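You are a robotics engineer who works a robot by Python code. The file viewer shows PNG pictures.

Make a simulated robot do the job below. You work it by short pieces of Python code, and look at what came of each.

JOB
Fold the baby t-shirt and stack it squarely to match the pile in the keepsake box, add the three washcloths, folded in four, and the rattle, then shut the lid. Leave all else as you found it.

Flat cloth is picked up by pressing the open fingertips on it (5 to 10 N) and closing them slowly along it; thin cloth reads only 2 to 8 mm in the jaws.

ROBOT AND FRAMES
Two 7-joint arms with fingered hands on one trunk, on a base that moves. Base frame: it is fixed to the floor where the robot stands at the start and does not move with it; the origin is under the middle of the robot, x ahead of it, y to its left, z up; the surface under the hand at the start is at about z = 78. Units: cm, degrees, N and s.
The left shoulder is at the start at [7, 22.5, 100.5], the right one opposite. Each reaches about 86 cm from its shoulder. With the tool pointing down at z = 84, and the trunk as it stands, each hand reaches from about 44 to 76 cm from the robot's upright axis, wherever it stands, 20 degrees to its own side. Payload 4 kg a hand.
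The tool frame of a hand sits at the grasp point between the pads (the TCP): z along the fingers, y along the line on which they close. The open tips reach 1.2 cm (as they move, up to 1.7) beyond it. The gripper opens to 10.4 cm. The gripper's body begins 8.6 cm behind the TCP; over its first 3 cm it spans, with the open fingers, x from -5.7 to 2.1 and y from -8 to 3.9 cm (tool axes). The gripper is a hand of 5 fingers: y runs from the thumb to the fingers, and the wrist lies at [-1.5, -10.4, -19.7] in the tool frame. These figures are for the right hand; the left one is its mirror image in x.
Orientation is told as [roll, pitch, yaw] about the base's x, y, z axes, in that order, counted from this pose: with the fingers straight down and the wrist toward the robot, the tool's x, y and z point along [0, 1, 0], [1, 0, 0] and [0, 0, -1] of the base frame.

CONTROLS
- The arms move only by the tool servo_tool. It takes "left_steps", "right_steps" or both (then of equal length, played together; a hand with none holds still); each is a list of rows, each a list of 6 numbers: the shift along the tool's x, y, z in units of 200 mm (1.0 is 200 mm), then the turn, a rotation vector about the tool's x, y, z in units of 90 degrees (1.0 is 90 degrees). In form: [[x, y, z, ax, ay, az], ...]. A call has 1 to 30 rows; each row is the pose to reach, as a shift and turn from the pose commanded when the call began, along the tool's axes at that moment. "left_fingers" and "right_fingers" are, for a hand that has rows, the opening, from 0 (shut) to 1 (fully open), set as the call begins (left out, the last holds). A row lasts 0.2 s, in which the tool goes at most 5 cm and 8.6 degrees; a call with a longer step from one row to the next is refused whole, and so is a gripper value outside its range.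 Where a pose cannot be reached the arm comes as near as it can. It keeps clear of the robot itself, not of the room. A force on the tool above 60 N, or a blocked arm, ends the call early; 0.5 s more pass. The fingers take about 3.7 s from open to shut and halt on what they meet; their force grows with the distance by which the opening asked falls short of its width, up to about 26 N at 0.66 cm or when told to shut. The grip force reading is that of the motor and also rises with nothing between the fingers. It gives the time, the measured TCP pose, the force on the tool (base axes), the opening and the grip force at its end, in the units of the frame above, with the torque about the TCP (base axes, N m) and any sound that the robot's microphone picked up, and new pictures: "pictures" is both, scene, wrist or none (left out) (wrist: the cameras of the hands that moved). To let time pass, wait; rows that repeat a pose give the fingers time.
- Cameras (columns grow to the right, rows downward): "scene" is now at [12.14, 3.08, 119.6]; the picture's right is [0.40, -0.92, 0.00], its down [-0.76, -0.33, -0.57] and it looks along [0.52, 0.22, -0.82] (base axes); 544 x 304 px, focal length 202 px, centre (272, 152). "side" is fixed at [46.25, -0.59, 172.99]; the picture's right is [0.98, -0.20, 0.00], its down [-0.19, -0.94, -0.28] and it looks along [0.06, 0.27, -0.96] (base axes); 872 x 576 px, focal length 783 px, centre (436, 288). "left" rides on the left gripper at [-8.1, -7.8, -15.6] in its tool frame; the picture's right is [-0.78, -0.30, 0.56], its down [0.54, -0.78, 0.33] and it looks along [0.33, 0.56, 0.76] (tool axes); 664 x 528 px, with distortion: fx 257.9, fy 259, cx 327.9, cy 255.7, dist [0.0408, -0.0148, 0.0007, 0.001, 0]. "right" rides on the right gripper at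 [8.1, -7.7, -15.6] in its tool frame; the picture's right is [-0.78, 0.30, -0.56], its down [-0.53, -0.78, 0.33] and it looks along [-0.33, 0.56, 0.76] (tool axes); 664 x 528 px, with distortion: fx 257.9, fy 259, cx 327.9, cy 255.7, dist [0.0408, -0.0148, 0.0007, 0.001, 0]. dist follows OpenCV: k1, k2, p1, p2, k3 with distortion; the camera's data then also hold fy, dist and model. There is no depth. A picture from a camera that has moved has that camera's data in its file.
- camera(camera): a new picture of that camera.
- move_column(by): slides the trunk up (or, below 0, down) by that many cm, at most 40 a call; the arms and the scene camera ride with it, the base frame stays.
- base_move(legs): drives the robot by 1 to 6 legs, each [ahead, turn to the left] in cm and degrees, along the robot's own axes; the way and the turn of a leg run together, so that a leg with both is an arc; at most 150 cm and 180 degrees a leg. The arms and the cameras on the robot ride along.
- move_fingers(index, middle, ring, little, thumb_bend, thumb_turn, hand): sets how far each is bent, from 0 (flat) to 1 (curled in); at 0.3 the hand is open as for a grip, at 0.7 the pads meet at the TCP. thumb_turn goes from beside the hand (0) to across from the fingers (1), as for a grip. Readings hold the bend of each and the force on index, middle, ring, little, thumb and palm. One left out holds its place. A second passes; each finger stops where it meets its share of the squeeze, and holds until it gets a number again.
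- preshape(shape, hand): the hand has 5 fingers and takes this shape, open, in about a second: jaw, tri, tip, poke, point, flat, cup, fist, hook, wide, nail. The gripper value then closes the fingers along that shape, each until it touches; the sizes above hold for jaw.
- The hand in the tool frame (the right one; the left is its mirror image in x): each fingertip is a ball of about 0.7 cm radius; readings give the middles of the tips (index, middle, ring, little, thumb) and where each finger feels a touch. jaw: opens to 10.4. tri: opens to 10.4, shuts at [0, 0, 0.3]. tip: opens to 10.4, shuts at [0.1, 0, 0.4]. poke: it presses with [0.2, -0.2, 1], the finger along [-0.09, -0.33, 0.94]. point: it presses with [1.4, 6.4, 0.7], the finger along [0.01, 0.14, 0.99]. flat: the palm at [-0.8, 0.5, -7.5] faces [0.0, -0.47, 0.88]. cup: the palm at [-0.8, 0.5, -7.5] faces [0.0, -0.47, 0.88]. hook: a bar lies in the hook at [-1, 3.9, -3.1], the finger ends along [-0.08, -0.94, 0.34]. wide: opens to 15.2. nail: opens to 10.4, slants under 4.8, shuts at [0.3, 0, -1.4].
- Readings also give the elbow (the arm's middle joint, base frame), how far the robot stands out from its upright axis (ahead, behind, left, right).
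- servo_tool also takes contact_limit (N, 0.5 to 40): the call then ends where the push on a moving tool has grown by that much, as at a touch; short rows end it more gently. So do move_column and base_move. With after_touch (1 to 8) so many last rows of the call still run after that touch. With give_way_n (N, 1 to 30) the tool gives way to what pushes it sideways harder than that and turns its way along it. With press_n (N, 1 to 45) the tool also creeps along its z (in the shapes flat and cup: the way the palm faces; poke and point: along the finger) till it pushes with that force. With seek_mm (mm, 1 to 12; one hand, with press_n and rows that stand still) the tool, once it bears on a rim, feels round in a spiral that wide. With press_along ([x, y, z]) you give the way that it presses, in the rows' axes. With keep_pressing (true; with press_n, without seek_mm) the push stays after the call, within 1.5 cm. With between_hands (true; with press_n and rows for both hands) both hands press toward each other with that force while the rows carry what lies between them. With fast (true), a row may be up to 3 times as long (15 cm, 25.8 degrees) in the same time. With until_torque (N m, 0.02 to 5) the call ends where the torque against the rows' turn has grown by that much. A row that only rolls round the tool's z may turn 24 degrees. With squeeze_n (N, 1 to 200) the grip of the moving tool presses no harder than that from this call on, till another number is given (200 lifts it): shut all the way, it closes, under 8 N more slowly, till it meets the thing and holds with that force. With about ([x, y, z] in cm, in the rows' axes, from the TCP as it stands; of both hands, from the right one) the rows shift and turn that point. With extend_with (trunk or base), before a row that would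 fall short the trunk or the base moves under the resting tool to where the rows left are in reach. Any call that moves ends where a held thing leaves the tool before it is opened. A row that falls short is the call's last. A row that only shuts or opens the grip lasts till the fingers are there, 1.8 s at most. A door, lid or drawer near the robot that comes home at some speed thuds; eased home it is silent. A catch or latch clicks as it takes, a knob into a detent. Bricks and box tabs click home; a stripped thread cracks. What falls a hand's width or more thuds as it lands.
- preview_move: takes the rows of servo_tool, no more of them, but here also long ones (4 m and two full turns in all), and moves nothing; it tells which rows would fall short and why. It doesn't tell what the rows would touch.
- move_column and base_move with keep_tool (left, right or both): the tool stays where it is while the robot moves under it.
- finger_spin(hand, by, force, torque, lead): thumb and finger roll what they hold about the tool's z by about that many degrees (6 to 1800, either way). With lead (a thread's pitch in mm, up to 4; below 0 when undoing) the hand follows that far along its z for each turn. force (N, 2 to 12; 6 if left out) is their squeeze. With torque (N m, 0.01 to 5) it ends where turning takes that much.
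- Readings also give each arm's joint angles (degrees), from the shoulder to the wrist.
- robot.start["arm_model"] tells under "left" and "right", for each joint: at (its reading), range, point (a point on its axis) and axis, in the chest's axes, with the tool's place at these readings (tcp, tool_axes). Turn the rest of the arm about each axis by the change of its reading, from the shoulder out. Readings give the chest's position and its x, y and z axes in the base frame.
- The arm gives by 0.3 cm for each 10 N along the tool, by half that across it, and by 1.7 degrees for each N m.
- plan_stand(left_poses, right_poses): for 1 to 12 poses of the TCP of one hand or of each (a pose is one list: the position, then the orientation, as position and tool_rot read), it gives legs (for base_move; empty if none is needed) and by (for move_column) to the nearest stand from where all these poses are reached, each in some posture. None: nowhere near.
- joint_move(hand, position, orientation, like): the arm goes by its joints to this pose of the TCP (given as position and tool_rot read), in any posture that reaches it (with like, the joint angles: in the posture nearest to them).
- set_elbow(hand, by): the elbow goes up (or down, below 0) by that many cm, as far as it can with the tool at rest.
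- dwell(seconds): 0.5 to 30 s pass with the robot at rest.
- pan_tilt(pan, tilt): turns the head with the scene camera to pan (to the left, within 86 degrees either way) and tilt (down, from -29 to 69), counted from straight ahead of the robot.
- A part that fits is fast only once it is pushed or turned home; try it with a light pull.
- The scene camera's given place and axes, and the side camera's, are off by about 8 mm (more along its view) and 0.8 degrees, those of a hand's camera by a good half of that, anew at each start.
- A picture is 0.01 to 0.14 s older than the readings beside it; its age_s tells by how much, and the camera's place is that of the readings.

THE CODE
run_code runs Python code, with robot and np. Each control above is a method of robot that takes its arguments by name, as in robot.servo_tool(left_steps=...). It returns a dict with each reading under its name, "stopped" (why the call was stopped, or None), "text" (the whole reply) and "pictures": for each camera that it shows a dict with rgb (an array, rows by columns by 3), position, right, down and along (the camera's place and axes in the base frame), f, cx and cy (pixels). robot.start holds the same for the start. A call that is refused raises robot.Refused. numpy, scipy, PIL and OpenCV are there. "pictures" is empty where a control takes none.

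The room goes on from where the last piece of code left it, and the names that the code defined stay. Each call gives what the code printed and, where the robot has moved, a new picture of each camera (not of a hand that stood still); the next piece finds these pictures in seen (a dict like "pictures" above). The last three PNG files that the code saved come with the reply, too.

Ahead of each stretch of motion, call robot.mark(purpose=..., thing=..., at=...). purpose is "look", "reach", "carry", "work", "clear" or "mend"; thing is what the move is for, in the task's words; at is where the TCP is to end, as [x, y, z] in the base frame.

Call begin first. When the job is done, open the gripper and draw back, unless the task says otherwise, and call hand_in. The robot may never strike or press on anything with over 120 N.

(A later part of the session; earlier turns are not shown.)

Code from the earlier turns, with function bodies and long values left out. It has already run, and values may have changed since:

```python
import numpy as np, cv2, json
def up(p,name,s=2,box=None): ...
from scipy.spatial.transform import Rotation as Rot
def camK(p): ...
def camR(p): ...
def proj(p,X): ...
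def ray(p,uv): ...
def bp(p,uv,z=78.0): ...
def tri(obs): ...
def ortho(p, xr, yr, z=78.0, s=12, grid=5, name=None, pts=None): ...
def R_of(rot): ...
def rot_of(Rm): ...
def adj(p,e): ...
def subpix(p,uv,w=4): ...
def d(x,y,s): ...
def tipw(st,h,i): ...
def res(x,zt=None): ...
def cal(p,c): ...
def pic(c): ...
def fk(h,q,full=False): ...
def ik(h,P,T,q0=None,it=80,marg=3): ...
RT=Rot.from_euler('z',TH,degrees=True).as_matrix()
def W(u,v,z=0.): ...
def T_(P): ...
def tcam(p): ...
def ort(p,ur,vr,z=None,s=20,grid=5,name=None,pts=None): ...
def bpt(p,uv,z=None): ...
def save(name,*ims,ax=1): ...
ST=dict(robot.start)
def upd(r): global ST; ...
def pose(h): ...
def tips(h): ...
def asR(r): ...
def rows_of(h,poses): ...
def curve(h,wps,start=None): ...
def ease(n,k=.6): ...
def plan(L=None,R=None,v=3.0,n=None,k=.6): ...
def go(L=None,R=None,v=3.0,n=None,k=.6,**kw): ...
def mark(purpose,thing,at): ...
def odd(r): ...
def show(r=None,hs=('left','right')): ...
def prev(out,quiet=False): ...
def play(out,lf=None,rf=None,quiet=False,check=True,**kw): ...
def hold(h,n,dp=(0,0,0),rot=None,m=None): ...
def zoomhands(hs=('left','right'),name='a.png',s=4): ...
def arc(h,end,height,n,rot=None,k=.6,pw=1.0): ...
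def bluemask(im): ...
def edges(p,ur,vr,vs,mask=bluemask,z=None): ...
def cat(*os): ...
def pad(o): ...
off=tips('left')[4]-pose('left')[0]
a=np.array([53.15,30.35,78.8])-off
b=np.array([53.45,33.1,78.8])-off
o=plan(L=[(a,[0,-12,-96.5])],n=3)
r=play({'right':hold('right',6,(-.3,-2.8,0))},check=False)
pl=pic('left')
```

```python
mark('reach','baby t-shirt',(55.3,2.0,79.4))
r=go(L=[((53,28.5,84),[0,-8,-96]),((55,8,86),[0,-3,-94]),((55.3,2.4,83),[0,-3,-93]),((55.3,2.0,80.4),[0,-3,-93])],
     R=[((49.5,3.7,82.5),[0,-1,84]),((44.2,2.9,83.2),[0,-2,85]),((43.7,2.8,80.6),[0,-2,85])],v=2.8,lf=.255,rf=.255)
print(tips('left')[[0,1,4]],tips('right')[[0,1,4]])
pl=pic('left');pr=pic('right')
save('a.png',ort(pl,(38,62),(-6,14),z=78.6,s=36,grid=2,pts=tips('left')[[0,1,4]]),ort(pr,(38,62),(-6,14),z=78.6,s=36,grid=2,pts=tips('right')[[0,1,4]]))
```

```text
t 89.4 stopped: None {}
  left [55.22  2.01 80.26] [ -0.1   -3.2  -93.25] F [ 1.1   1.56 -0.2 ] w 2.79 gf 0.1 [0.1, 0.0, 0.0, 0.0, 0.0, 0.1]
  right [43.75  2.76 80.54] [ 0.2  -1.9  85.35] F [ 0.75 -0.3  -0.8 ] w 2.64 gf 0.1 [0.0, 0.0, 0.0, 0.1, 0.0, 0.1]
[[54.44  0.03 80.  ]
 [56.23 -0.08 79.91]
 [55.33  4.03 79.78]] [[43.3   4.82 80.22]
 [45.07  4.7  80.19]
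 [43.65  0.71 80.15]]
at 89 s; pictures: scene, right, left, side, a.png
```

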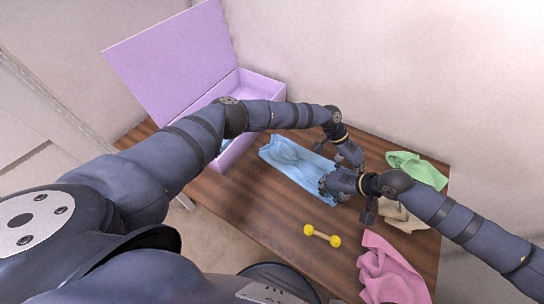

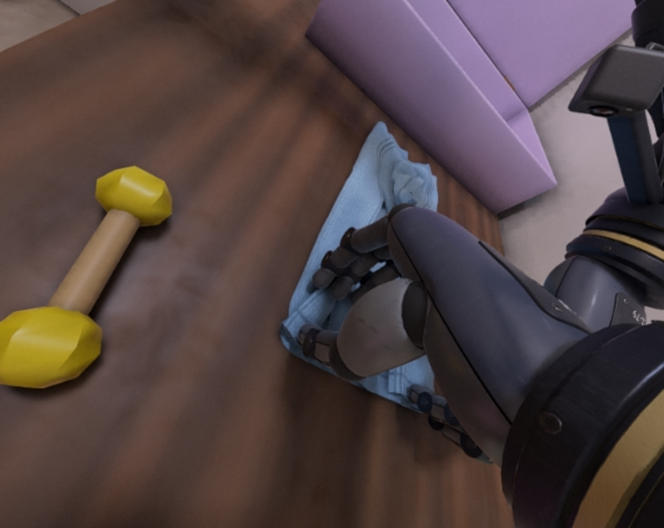

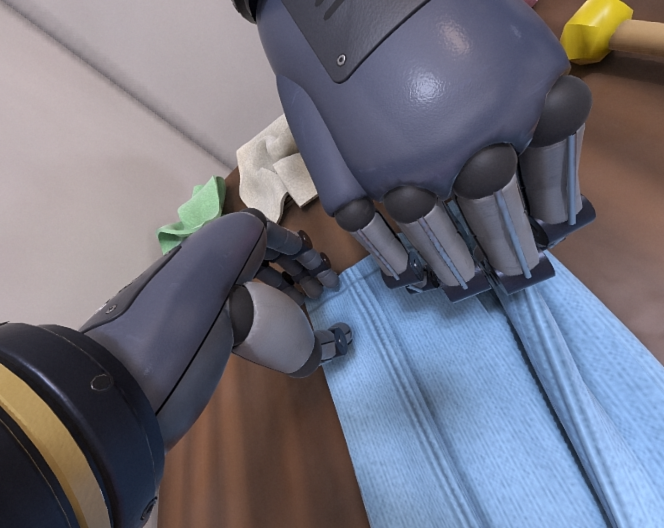

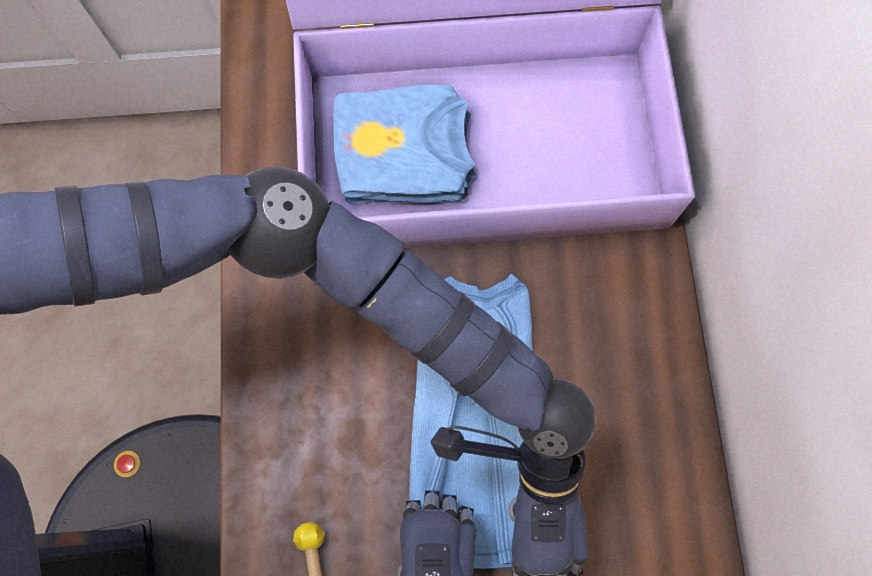

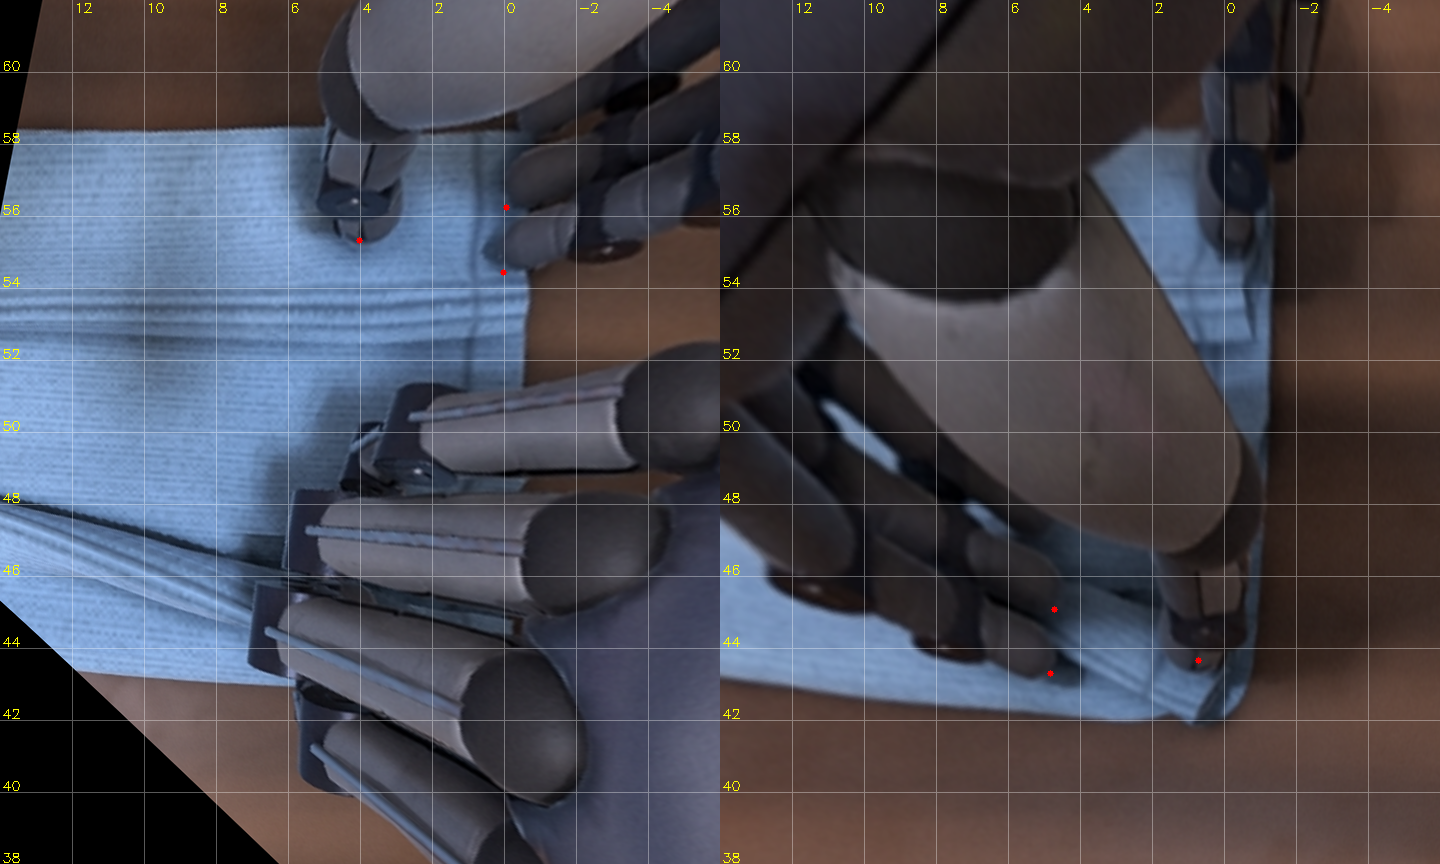

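```python
r=play({'left':hold('left',6,rot=[0,-2.5,-93],m=2),'right':hold('right',6)},press_n=9,check=False)
print(tips('left')[[0,1,4]],tips('right')[[0,1,4]])
mark('work','baby t-shirt',(55.3,3.2,79.4))
r=play({'left':hold('left',7,(0.06,1.2,-.08),rot=[0,-5.5,-93],m=5),'right':hold('right',7,(0.1,1.2,-.08),rot=[0,-5,85],m=5)},lf=0,rf=0,check=False)
print(tips('left')[[0,1,4]],tips('right')[[0,1,4]])
zoomhands()
```

```text
t 91.1 stopped: None {}
  left [55.24  1.89 79.48] [  0.3   -2.5  -92.65] F [ 2.14  2.91 10.  ] w 2.31 gf 0.0 [0.1, 0.0, 0.0, 0.0, 0.1, 0.0]
  right [43.75  2.89 79.52] [-0.2  -2.   85.25] F [ 0.46 -0.44 10.2 ] w 2.6 gf 0.0 [0.1, 0.1, 0.1, 0.0, 0.0, 0.0]
[[54.51 -0.12 79.06]
 [56.27 -0.17 79.19]
 [55.33  3.91 79.02]] [[43.31  5.05 79.17]
 [45.08  4.83 79.19]
 [43.65  0.85 79.13]]
t 93.0 stopped: None {}
  left [55.2   2.97 79.51] [ -0.2   -5.2  -92.95] F [-0.78  1.31 10.  ] w 0.0 gf 25.8 [0.0, 0.1, 0.1, 0.1, 0.1, 0.0]
  right [43.88  4.13 79.54] [-0.   -5.1  85.05] F [ 1.08 -1.27  9.9 ] w 0.0 gf 26.0 [0.1, 0.0, 0.1, 0.0, 0.0, 0.1]
[[54.54  2.61 79.17]
 [56.49  2.66 79.14]
 [55.33  3.8  79.05]] [[43.35  4.34 79.25]
 [45.01  4.26 79.14]
 [43.89  2.8  79.14]]
at 94 s; pictures: scene, right, left, side, a.png
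```

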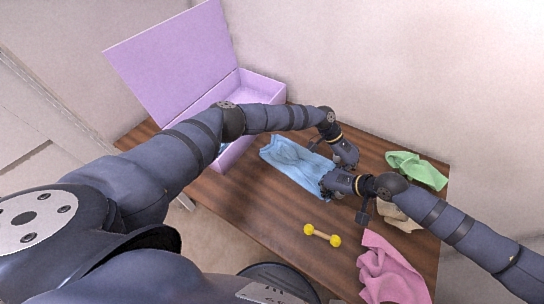

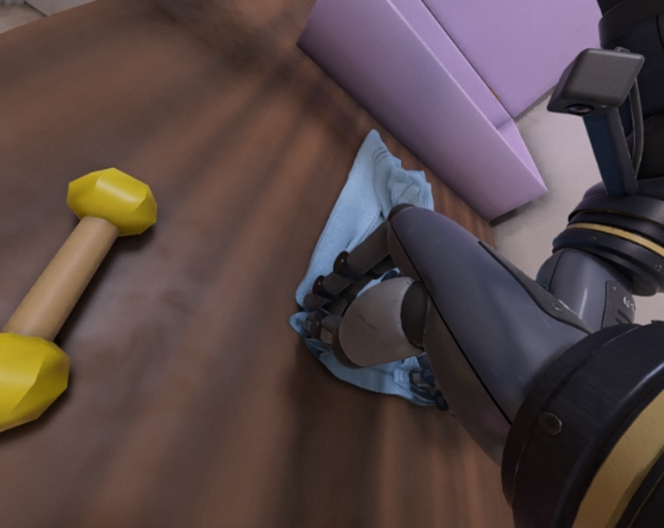

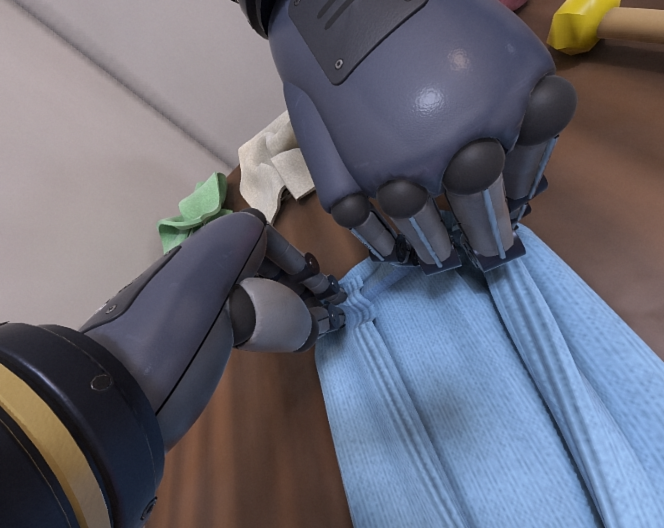

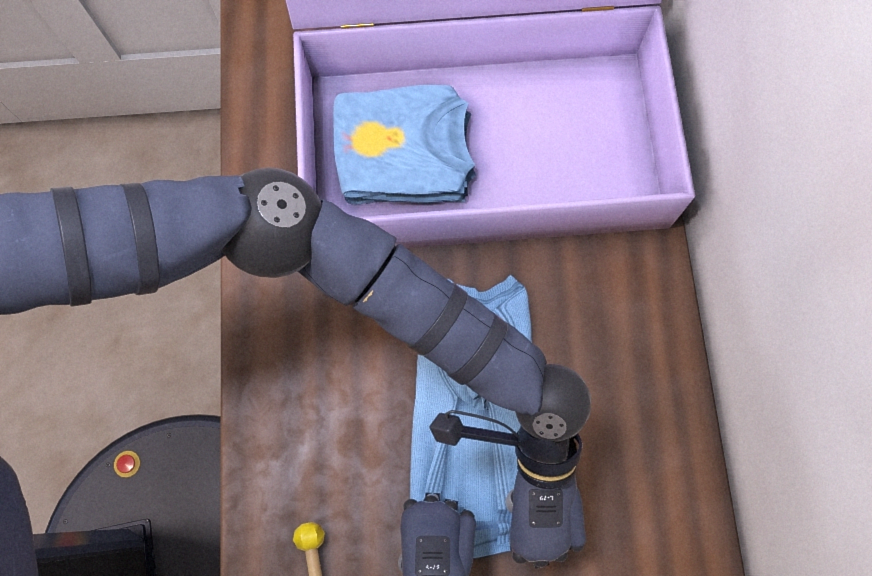

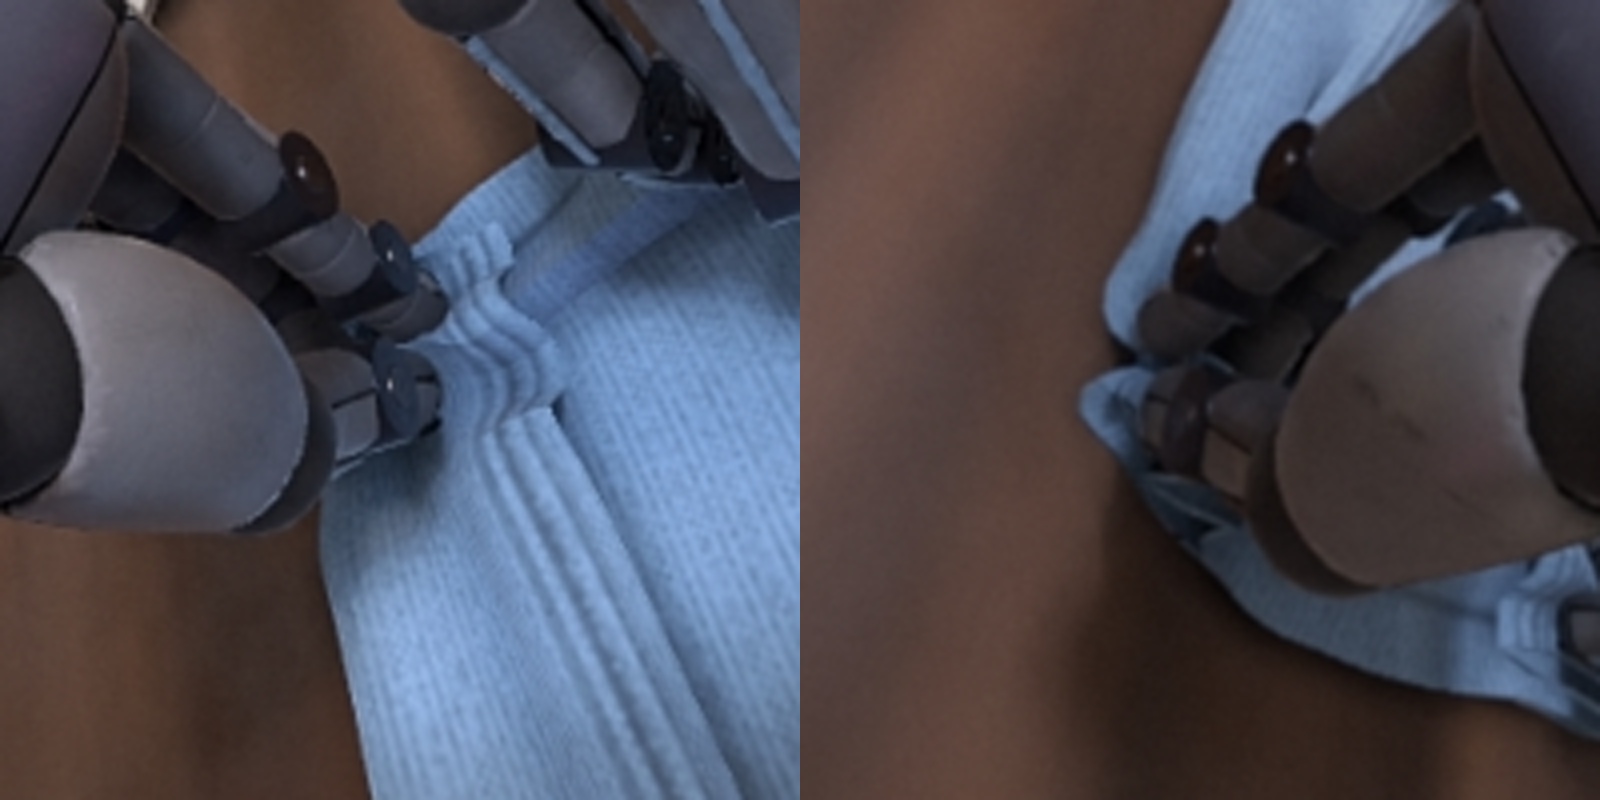

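```python
o={'left':arc('left',(57.3,28.0,81.6),10.0,18,[0,-14,-96]),'right':arc('right',(46.7,29.3,81.6),10.0,18,[0,20,84])}
if prev(o):
    mark('work','baby t-shirt',(57.3,28,81.2))
    r=play(o)
    ps=pic('side');ort(ps,(38,68),(8,40),z=78.8,s=28,grid=2,name='b.png')
    zoomhands()
```

```text
left hand would fall short: row 17, 18 (row 17: the arm is stretched; short by 0.5 cm and 0.0 degrees; the last pose is in reach with the trunk moved by -5.0 cm; with extend_with the robot looks for a place from which the rows are in reach)
right hand would fall short: row 16, 17, 18 (row 16: the arm would meet the robot's body; short by 1.5 cm and 1.0 degrees; no clear posture reaches the last pose from here; it does with the base 20.0 cm ahead and 0.0 to the left; with extend_with the robot looks for a place from which the rows are in reach)
at 94 s; pictures: scene, side
```

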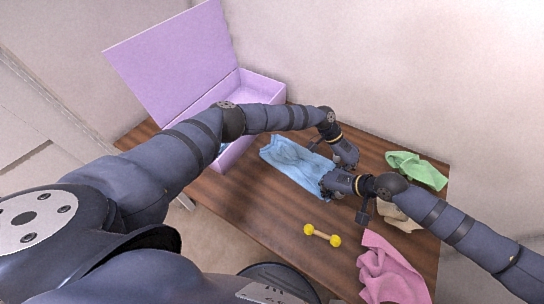

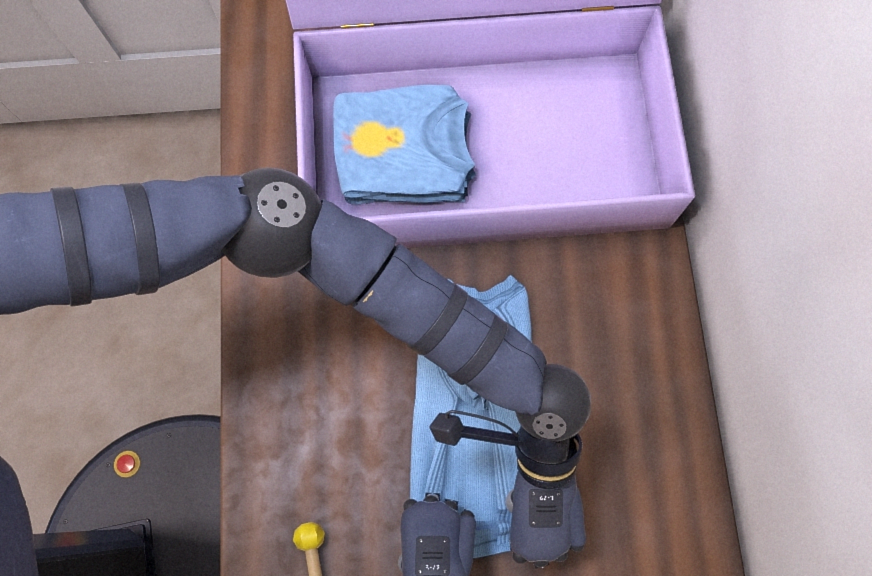

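```python
for pL,yL,pR,yR in [(-8,-93,12,84),(-6,-92,6,84),(-5,-90,0,84),(-5,-90,-5,85)]:
    o={'left':arc('left',(57.4,28.0,81.6),10.0,18,[0,pL,yL]),'right':arc('right',(46.5,29.3,81.6),10.0,18,[0,pR,yR])}
    print(pL,yL,pR,yR)
    if prev(o):
        mark('work','baby t-shirt',(57.4,28,81.2))
        r=play(o)
        ps=pic('side');ort(ps,(38,68),(8,40),z=78.8,s=28,grid=2,name='b.png')
        zoomhands(); break
```

```text
-8 -93 12 84
right hand would fall short: row 18 (row 18: the arm would meet the robot's body; short by 0.4 cm and 0.0 degrees; the last pose is in reach with the trunk moved by -30.0 cm; with extend_with the robot looks for a place from which the rows are in reach)
-6 -92 6 84
every row is in reach
t 98.4 stopped: None {}
  left [57.55 28.17 81.03] [ -0.1   -5.8  -92.55] F [1.38 0.99 1.  ] w 0.0 gf 26.6 [0.0, 0.1, 0.0, 0.0, 0.0, 0.1]
  right [46.51 29.2  81.02] [ 0.1   5.7  83.95] F [ 1.11 -0.76  0.2 ] w 0.0 gf 26.1 [0.1, 0.0, 0.1, 0.0, 0.0, 0.0]
at 99 s; pictures: scene, right, left, side, b.png, a.png
```

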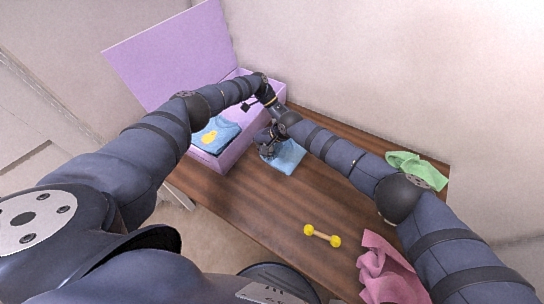

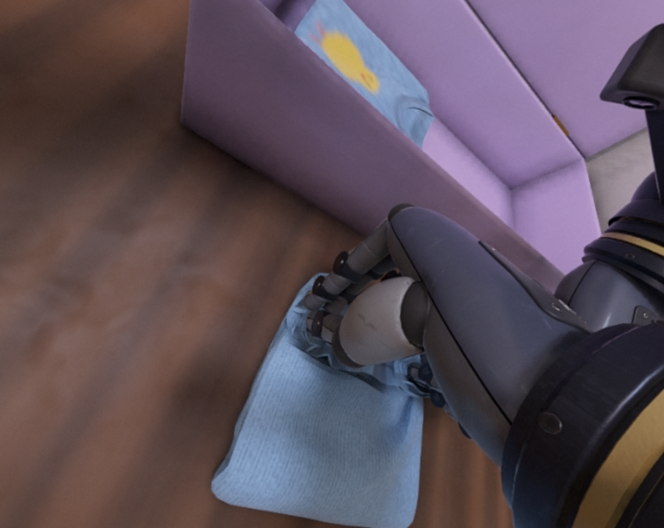

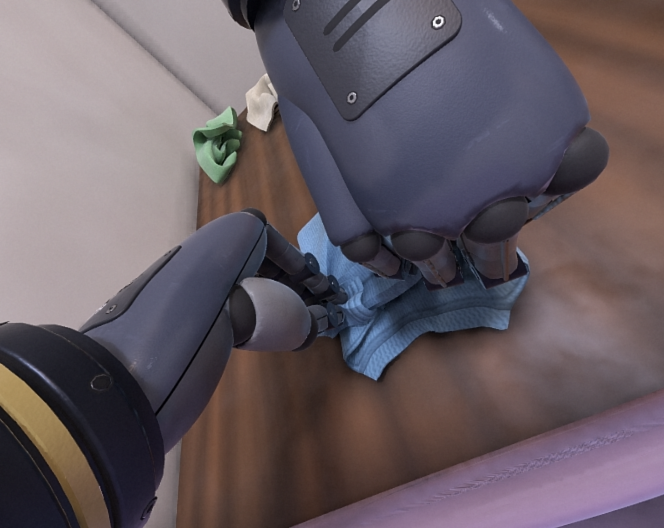

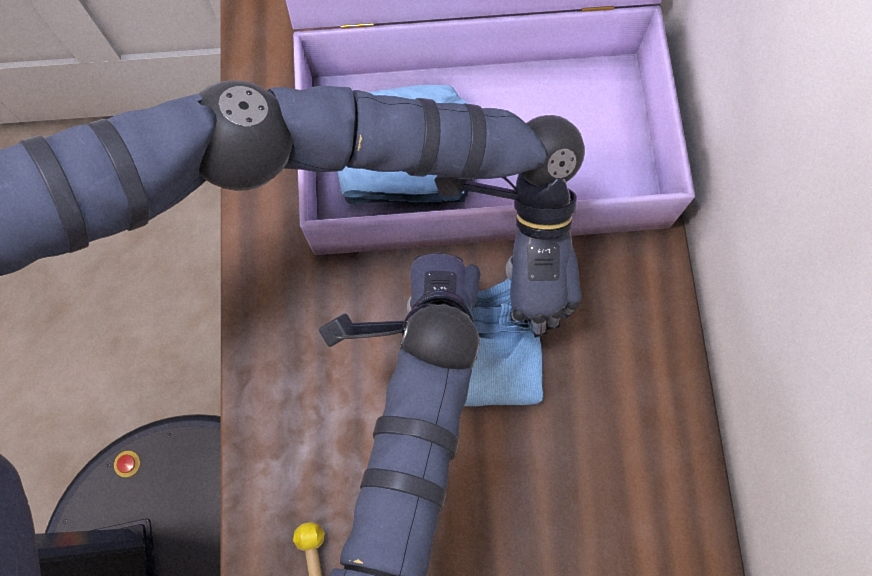

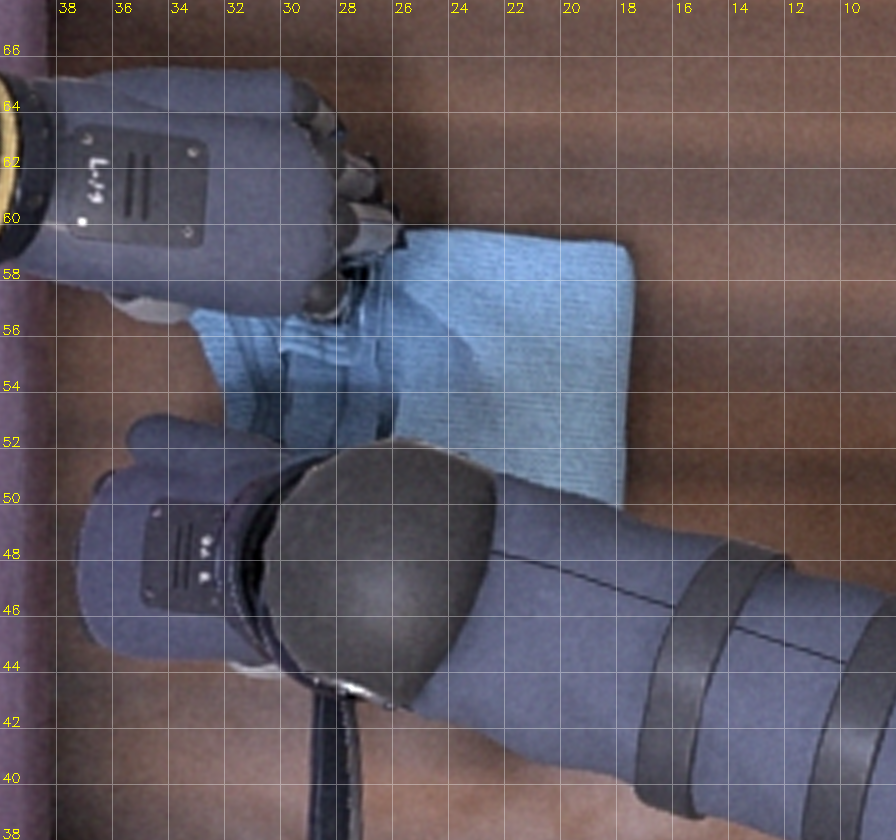

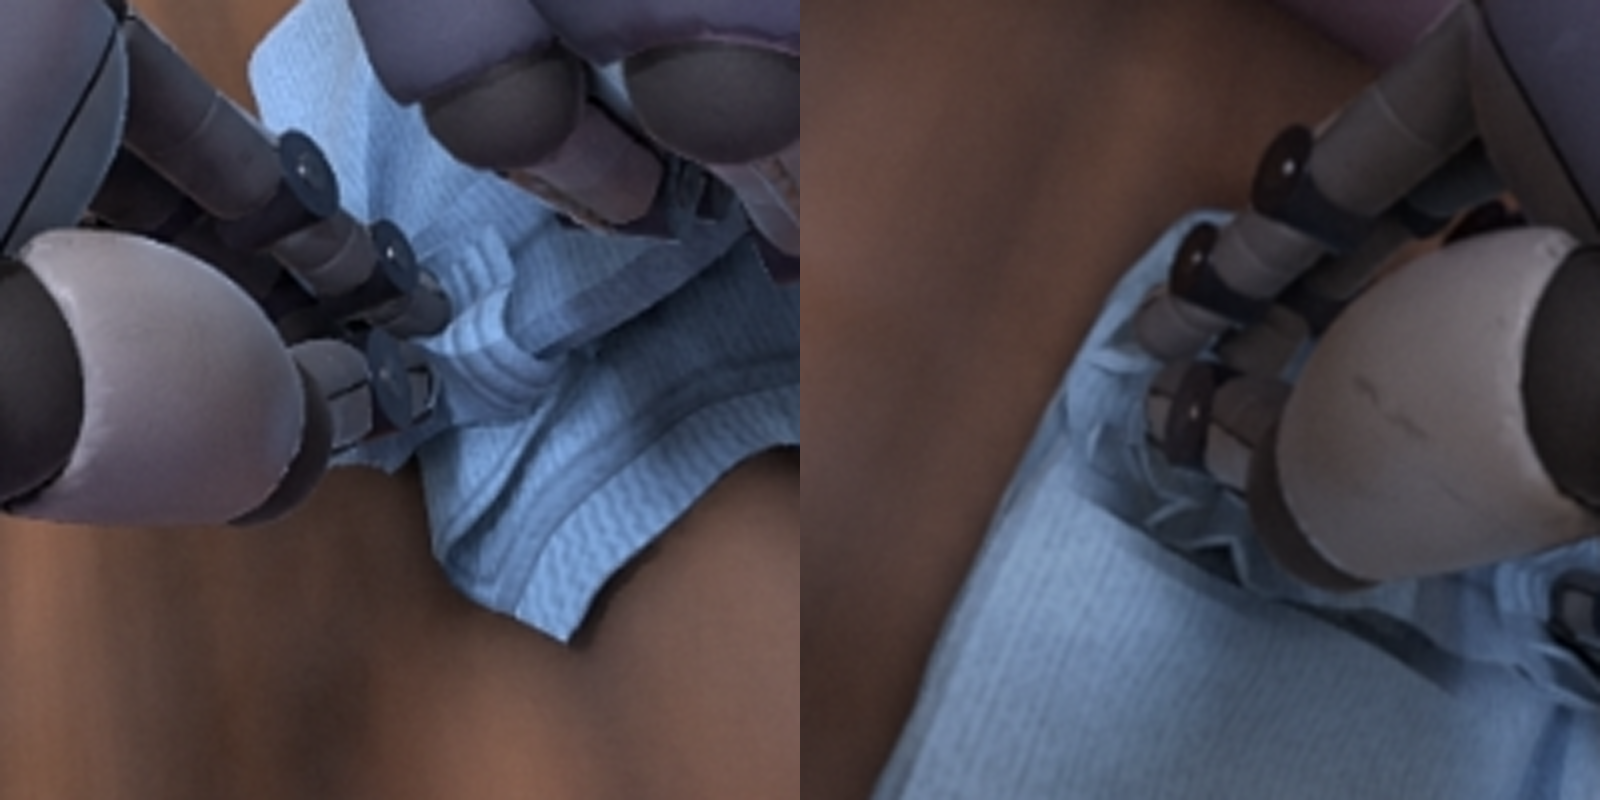

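```python
def chestT():
    return np.array(ST['chest position']),np.array(ST['chest axes']).T
def ikT(h,p,rot,q0=None,dz=0,back=0):
    c,A=chestT(); c=c+np.array([0,0,dz])-A[:,0]*back
    q,e,pts=ik(h,A.T@(W(*p)-c),A.T@RT@asR(rot),q0=ST[h+'_joint angles'] if q0 is None else q0,it=200)
    return q,e,T_(pts@A.T+c)
def ikpath(h,poses,dz=0,back=0,q0=None):
    q=q0; worst=0
    for p,Rm in poses:
        q,e,pts=ikT(h,p,Rm,q,dz,back); worst=max(worst,e)
    return q,worst,pts
for back in [0,10,20]:
  for dz in [0,-15]:
    for v in [24,30]:
        ps_=plan(L=[((45,30,90),[0,-10,-40]),((22,v+3,88),[0,-50,0]),((13,v,80),[0,-85,0]),((18.6,v,78),[0,-90,0])],v=5)['left']
        q,e,pts=ikpath('left',ps_,dz,back)
        print(back,dz,v,q.round(0),round(e,1),'elbow',pts[3].round(0),'wrist',pts[5].round(0))
o=plan(L=[((45,30,90),[0,-10,-40]),((22,30,88),[0,-50,0]),((13,27,80),[0,-85,0]),((18.6,27,78),[0,-90,0])],v=5); prev(o)
print(robot.plan_stand(left_poses=[list(W(18.6,27,78))+list(rot_of(RT@R_of([0,-90,0]))),list(W(13,27,78))+list(rot_of(RT@R_of([0,-90,0]))),list(W(49,52.3,84))+list(rot_of(RT@R_of([0,30,0])))],right_poses=[list(W(25.5,27,80))+list(rot_of(RT@R_of([0,0,90])))]))
```

```text
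0 0 24 [ -18.   33.  -65.   68. -135. -111.  149.] 0.0 elbow [-6. 39. 95.] wrist [-1. 26. 68.]
0 0 30 [ -22.   37.  -55.   66. -135. -111.  159.] 0.0 elbow [-8. 40. 97.] wrist [-1. 32. 68.]
0 -15 24 [ -7.  56. -90. 109.  49. 110. -58.] 7.4 elbow [-2. 49. 88.] wrist [-1. 26. 68.]
0 -15 30 [-24.  62. -67. 107.  50. 108. -44.] 5.1 elbow [-6. 51. 92.] wrist [-1. 31. 68.]
10 0 24 [   7.    2.   15.    5.  161. -112. -169.] 23.1 elbow [-0. 25. 90.] wrist [ 4. 27. 59.]
10 0 30 [   8.    8.   18.    5.  161. -112. -164.] 21.7 elbow [-1. 28. 91.] wrist [ 4. 33. 60.]
10 -15 24 [  17.    3.   15.    5.  161. -112. -165.] 32.8 elbow [ 5. 26. 77.] wrist [14. 29. 47.]
10 -15 30 [  17.   12.   18.    5.  161. -112. -154.] 30.4 elbow [ 4. 31. 77.] wrist [13. 39. 49.]
20 0 24 [  15.    3.   15.    5.  161. -112. -169.] 20.3 elbow [-6. 24. 91.] wrist [ 3. 27. 61.]
20 0 30 [  15.    8.   17.    5.  161. -112. -166.] 18.8 elbow [-6. 27. 92.] wrist [ 2. 33. 62.]
20 -15 24 [  25.    3.   14.    5.  161. -112. -167.] 28.1 elbow [-0. 25. 79.] wrist [13. 28. 51.]
20 -15 30 [  26.   11.   16.    5.  161. -112. -158.] 26.0 elbow [-1. 29. 79.] wrist [12. 37. 52.]
every row is in reach
solution.py:74: UserWarning: Gimbal lock detected. Setting third angle to zero since it is not possible to uniquely determine all angles.
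{'stopped': None, 'text': 'legs: [[7.5, 0.0]]\nby: -10.0', 'legs': [[7.5, 0.0]], 'by': -10.0, 'pictures': {}}
at 99 s; pictures: scene, side
```

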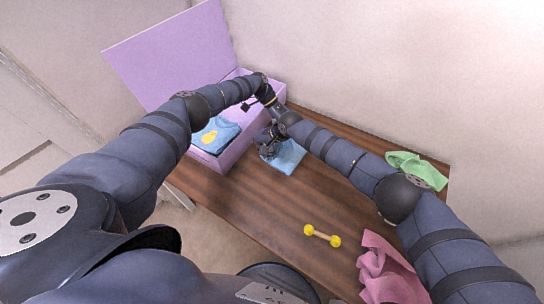

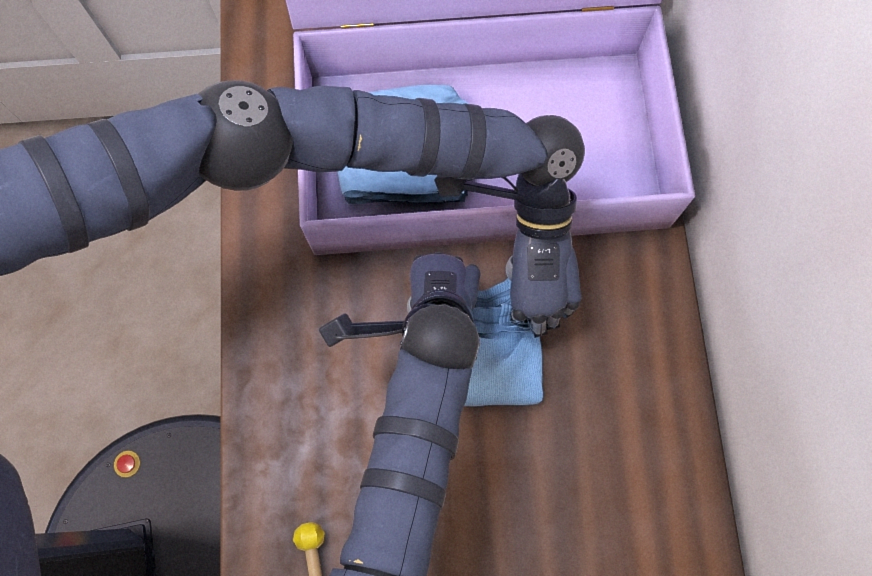

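```python
o1=plan(L=[((57.55,28.4,84.5),[0,-6,-92])],R=[((46.5,29.3,84.5),[0,5,84])],n=4,k=.9)
p_save=dict(ST)
def chain(h,o,wps,n):
    c,_=curve(h,wps,start=o[h][-1]); return o[h]+[c(a) for a in ease(n,.4)]
o={'left':chain('left',o1,[((54,35,95),[0,-6,-75]),((38,45,98),[0,-12,-25]),((22,44,90),[0,-35,0])],20),
   'right':chain('right',o1,[((48,24,87),[0,0,55]),((51,21,87),[0,0,-6])],20)}
def stepmax(o):
    for h,ps in o.items():
        q=[pose(h)]+ps
        print(h,max(np.linalg.norm(a[0]-b[0]) for a,b in zip(q[:-1],q[1:])),max(np.degrees(Rot.from_matrix(a[1].T@b[1]).magnitude()) for a,b in zip(q[:-1],q[1:])))
stepmax(o); prev(o)
for v in (22,26):
  for yaw in (90,):
    print(v,yaw); prev(plan(R=[((51,21,85),[0,0,-6]),((25.5,v,80),[0,0,yaw])],v=5))
```

```text
left 2.881321526950751 6.447428832933376
right 1.1640724554575341 5.416084218004143
every row is in reach
22 90
every row is in reach
26 90
every row is in reach
at 99 s; pictures: scene, side
```

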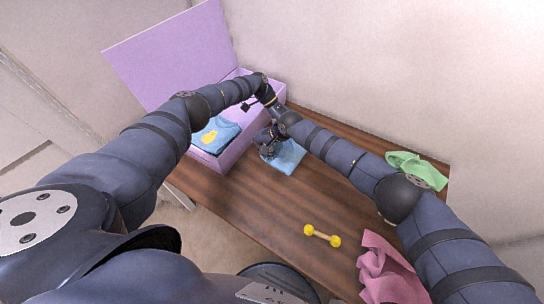

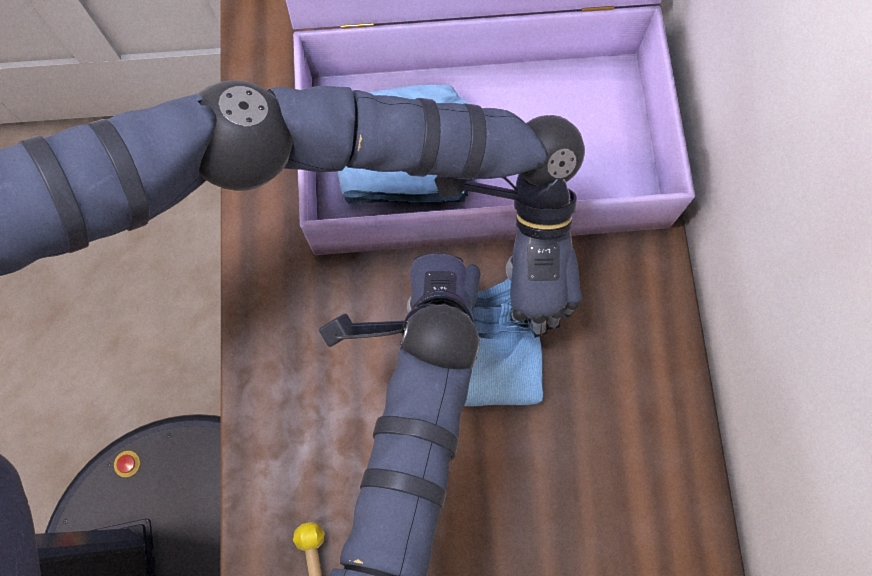

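```python
mark('clear','baby t-shirt',(51,21,87))
r=play(o,lf=.8,rf=.62)
ps=pic('side');pr=pic('right')
save('a.png',ort(ps,(40,66),(12,38),z=79.2,s=32,grid=2),ort(pr,(40,66),(12,38),z=79.2,s=32,grid=2))
print(ST['left_joint angles'])
```

```text
t 106.0 stopped: None {}
  left [21.96 43.91 89.89] [ -0.1  -35.     0.65] F [0.51 1.48 0.7 ] w 8.43 gf 0.1 [0.0, 0.0, 0.0, 0.1, 0.0, 0.0]
  right [50.99 21.04 86.95] [-0.4   0.3  -6.15] F [-0.4  -0.05 -0.2 ] w 6.6 gf 0.1 [0.0, 0.0, 0.0, 0.0, 0.1, 0.0]
[-46.8, 1.6, 51.8, 128.6, 96.8, -48.9, -66.1]
at 106 s; pictures: scene, right, left, side, a.png
```

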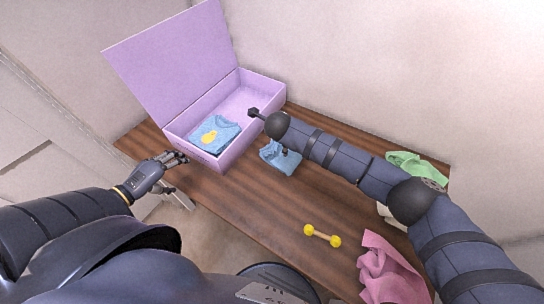

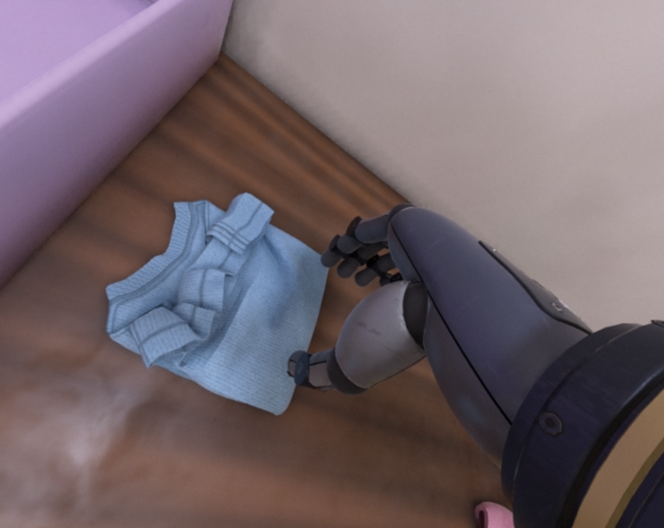

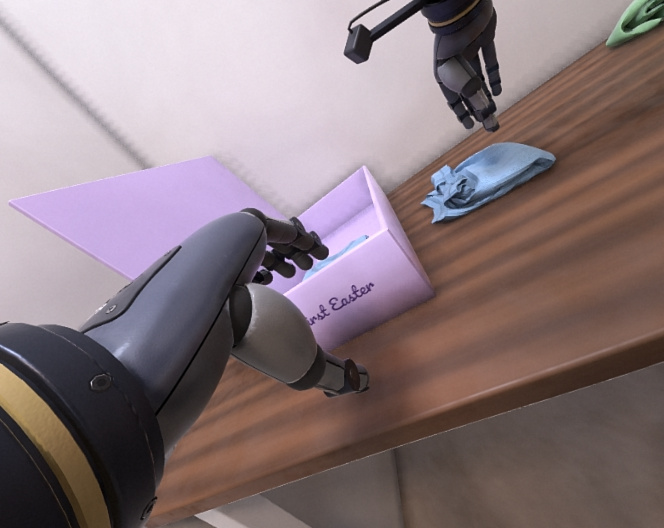

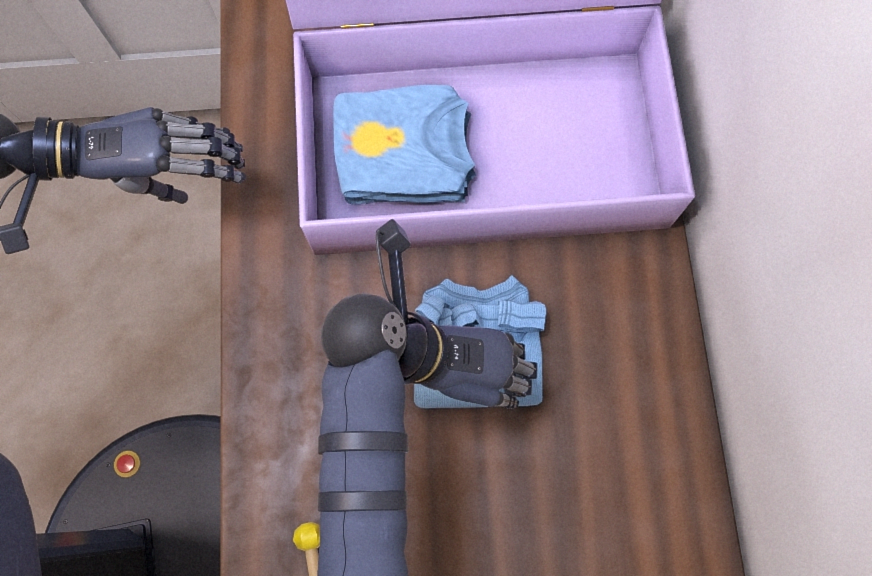

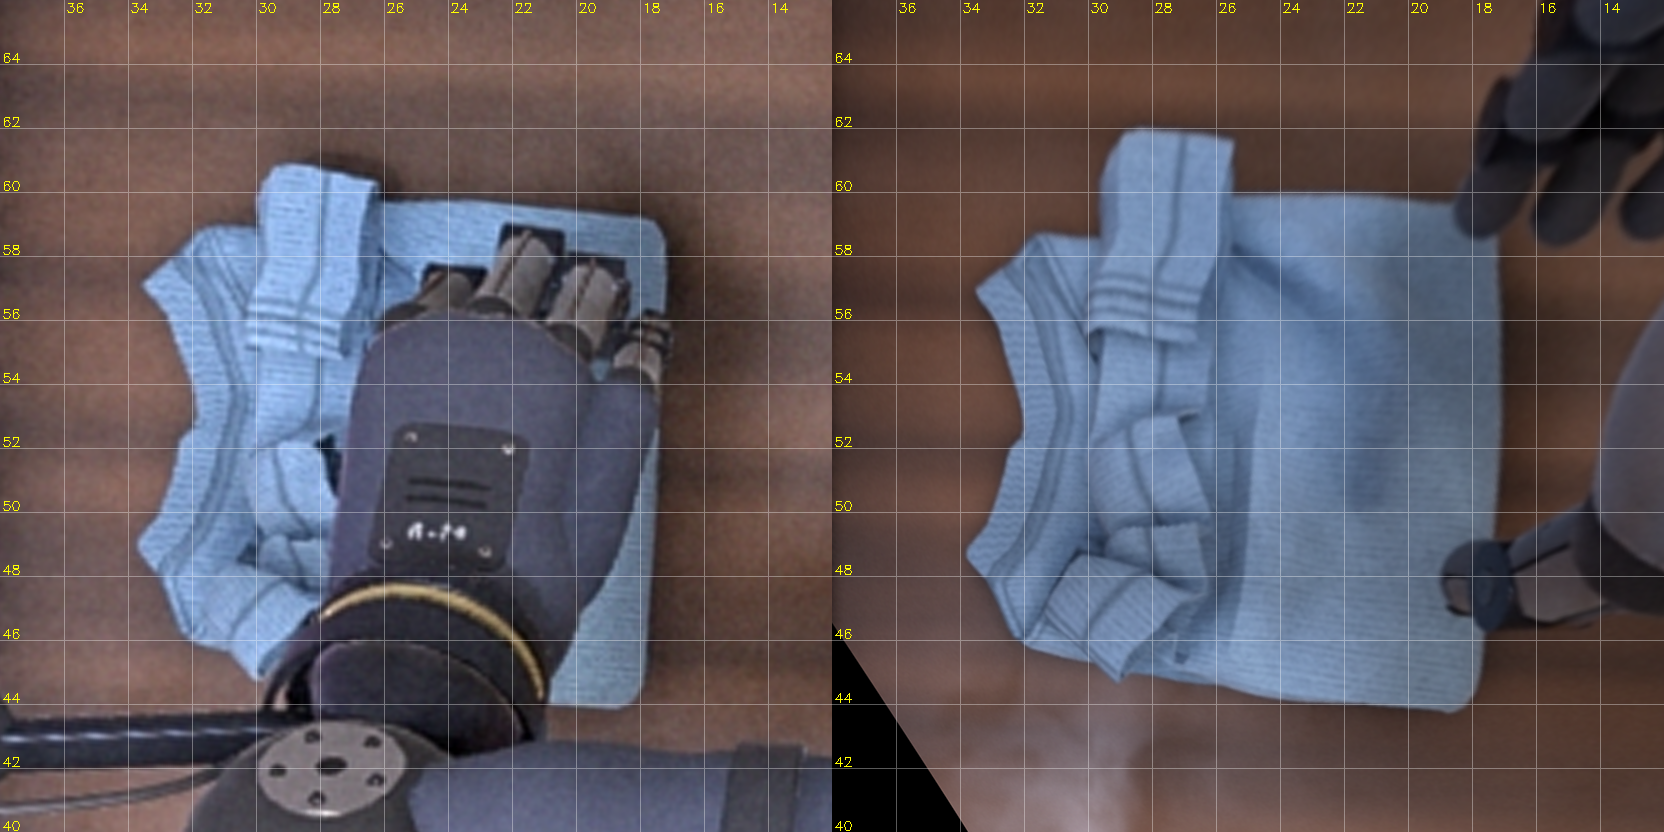

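```python
mark('reach','baby t-shirt',(52,21.8,79.7))
r=go(R=[((52.0,21.8,81.0),[0,-1.5,-5])],v=1.6)
r=play({'right':hold('right',6)},press_n=4.5,check=False); print(tips('right')[[0,1,2,4]])
z=pose('right')[0][2]
mark('carry','baby t-shirt',(26.2,24,z))
o=plan(R=[((40,21.5,z),[0,-1.5,42]),((26.2,24,z),[0,-1.5,90])],n=19)
r=play(o); print(tips('right')[[0,1,2,4]])
ps=pic('side');pr=pic('right');pl=pic('left')
save('a.png',ort(ps,(10,36),(12,38),z=79.0,s=32,grid=2),ort(pr,(10,36),(12,38),z=79.0,s=32,grid=2))
```

```text
t 107.2 stopped: None {}
  right [52.02 21.75 81.04] [ 0.2  -1.6  -5.05] F [ 0.38 -0.56  0.2 ] w 6.6 gf 0.1 [0.0, 0.0, 0.0, 0.0, 0.1, 0.1]
t 108.8 stopped: None {}
  right [52.03 21.79 80.02] [ 0.2  -1.6  -5.15] F [-0.05 -1.12  1.8 ] w 6.6 gf 0.0 [0.0, 0.1, 0.1, 0.1, 0.0, 0.0]
[[56.03 22.08 79.72]
 [55.8  20.33 79.72]
 [55.87 18.76 80.08]
 [48.07 22.18 79.6 ]]
t 113.1 stopped: None {}
  right [26.18 23.77 79.96] [-0.2  -1.3  90.45] F [1.65 0.52 2.  ] w 6.44 gf 0.0 [0.0, 0.0, 0.1, 0.0, 0.0, 0.0]
[[25.57 27.64 79.69]
 [27.24 27.69 79.68]
 [28.83 27.89 80.01]
 [26.15 19.75 79.52]]
at 114 s; pictures: scene, right, side, a.png
```

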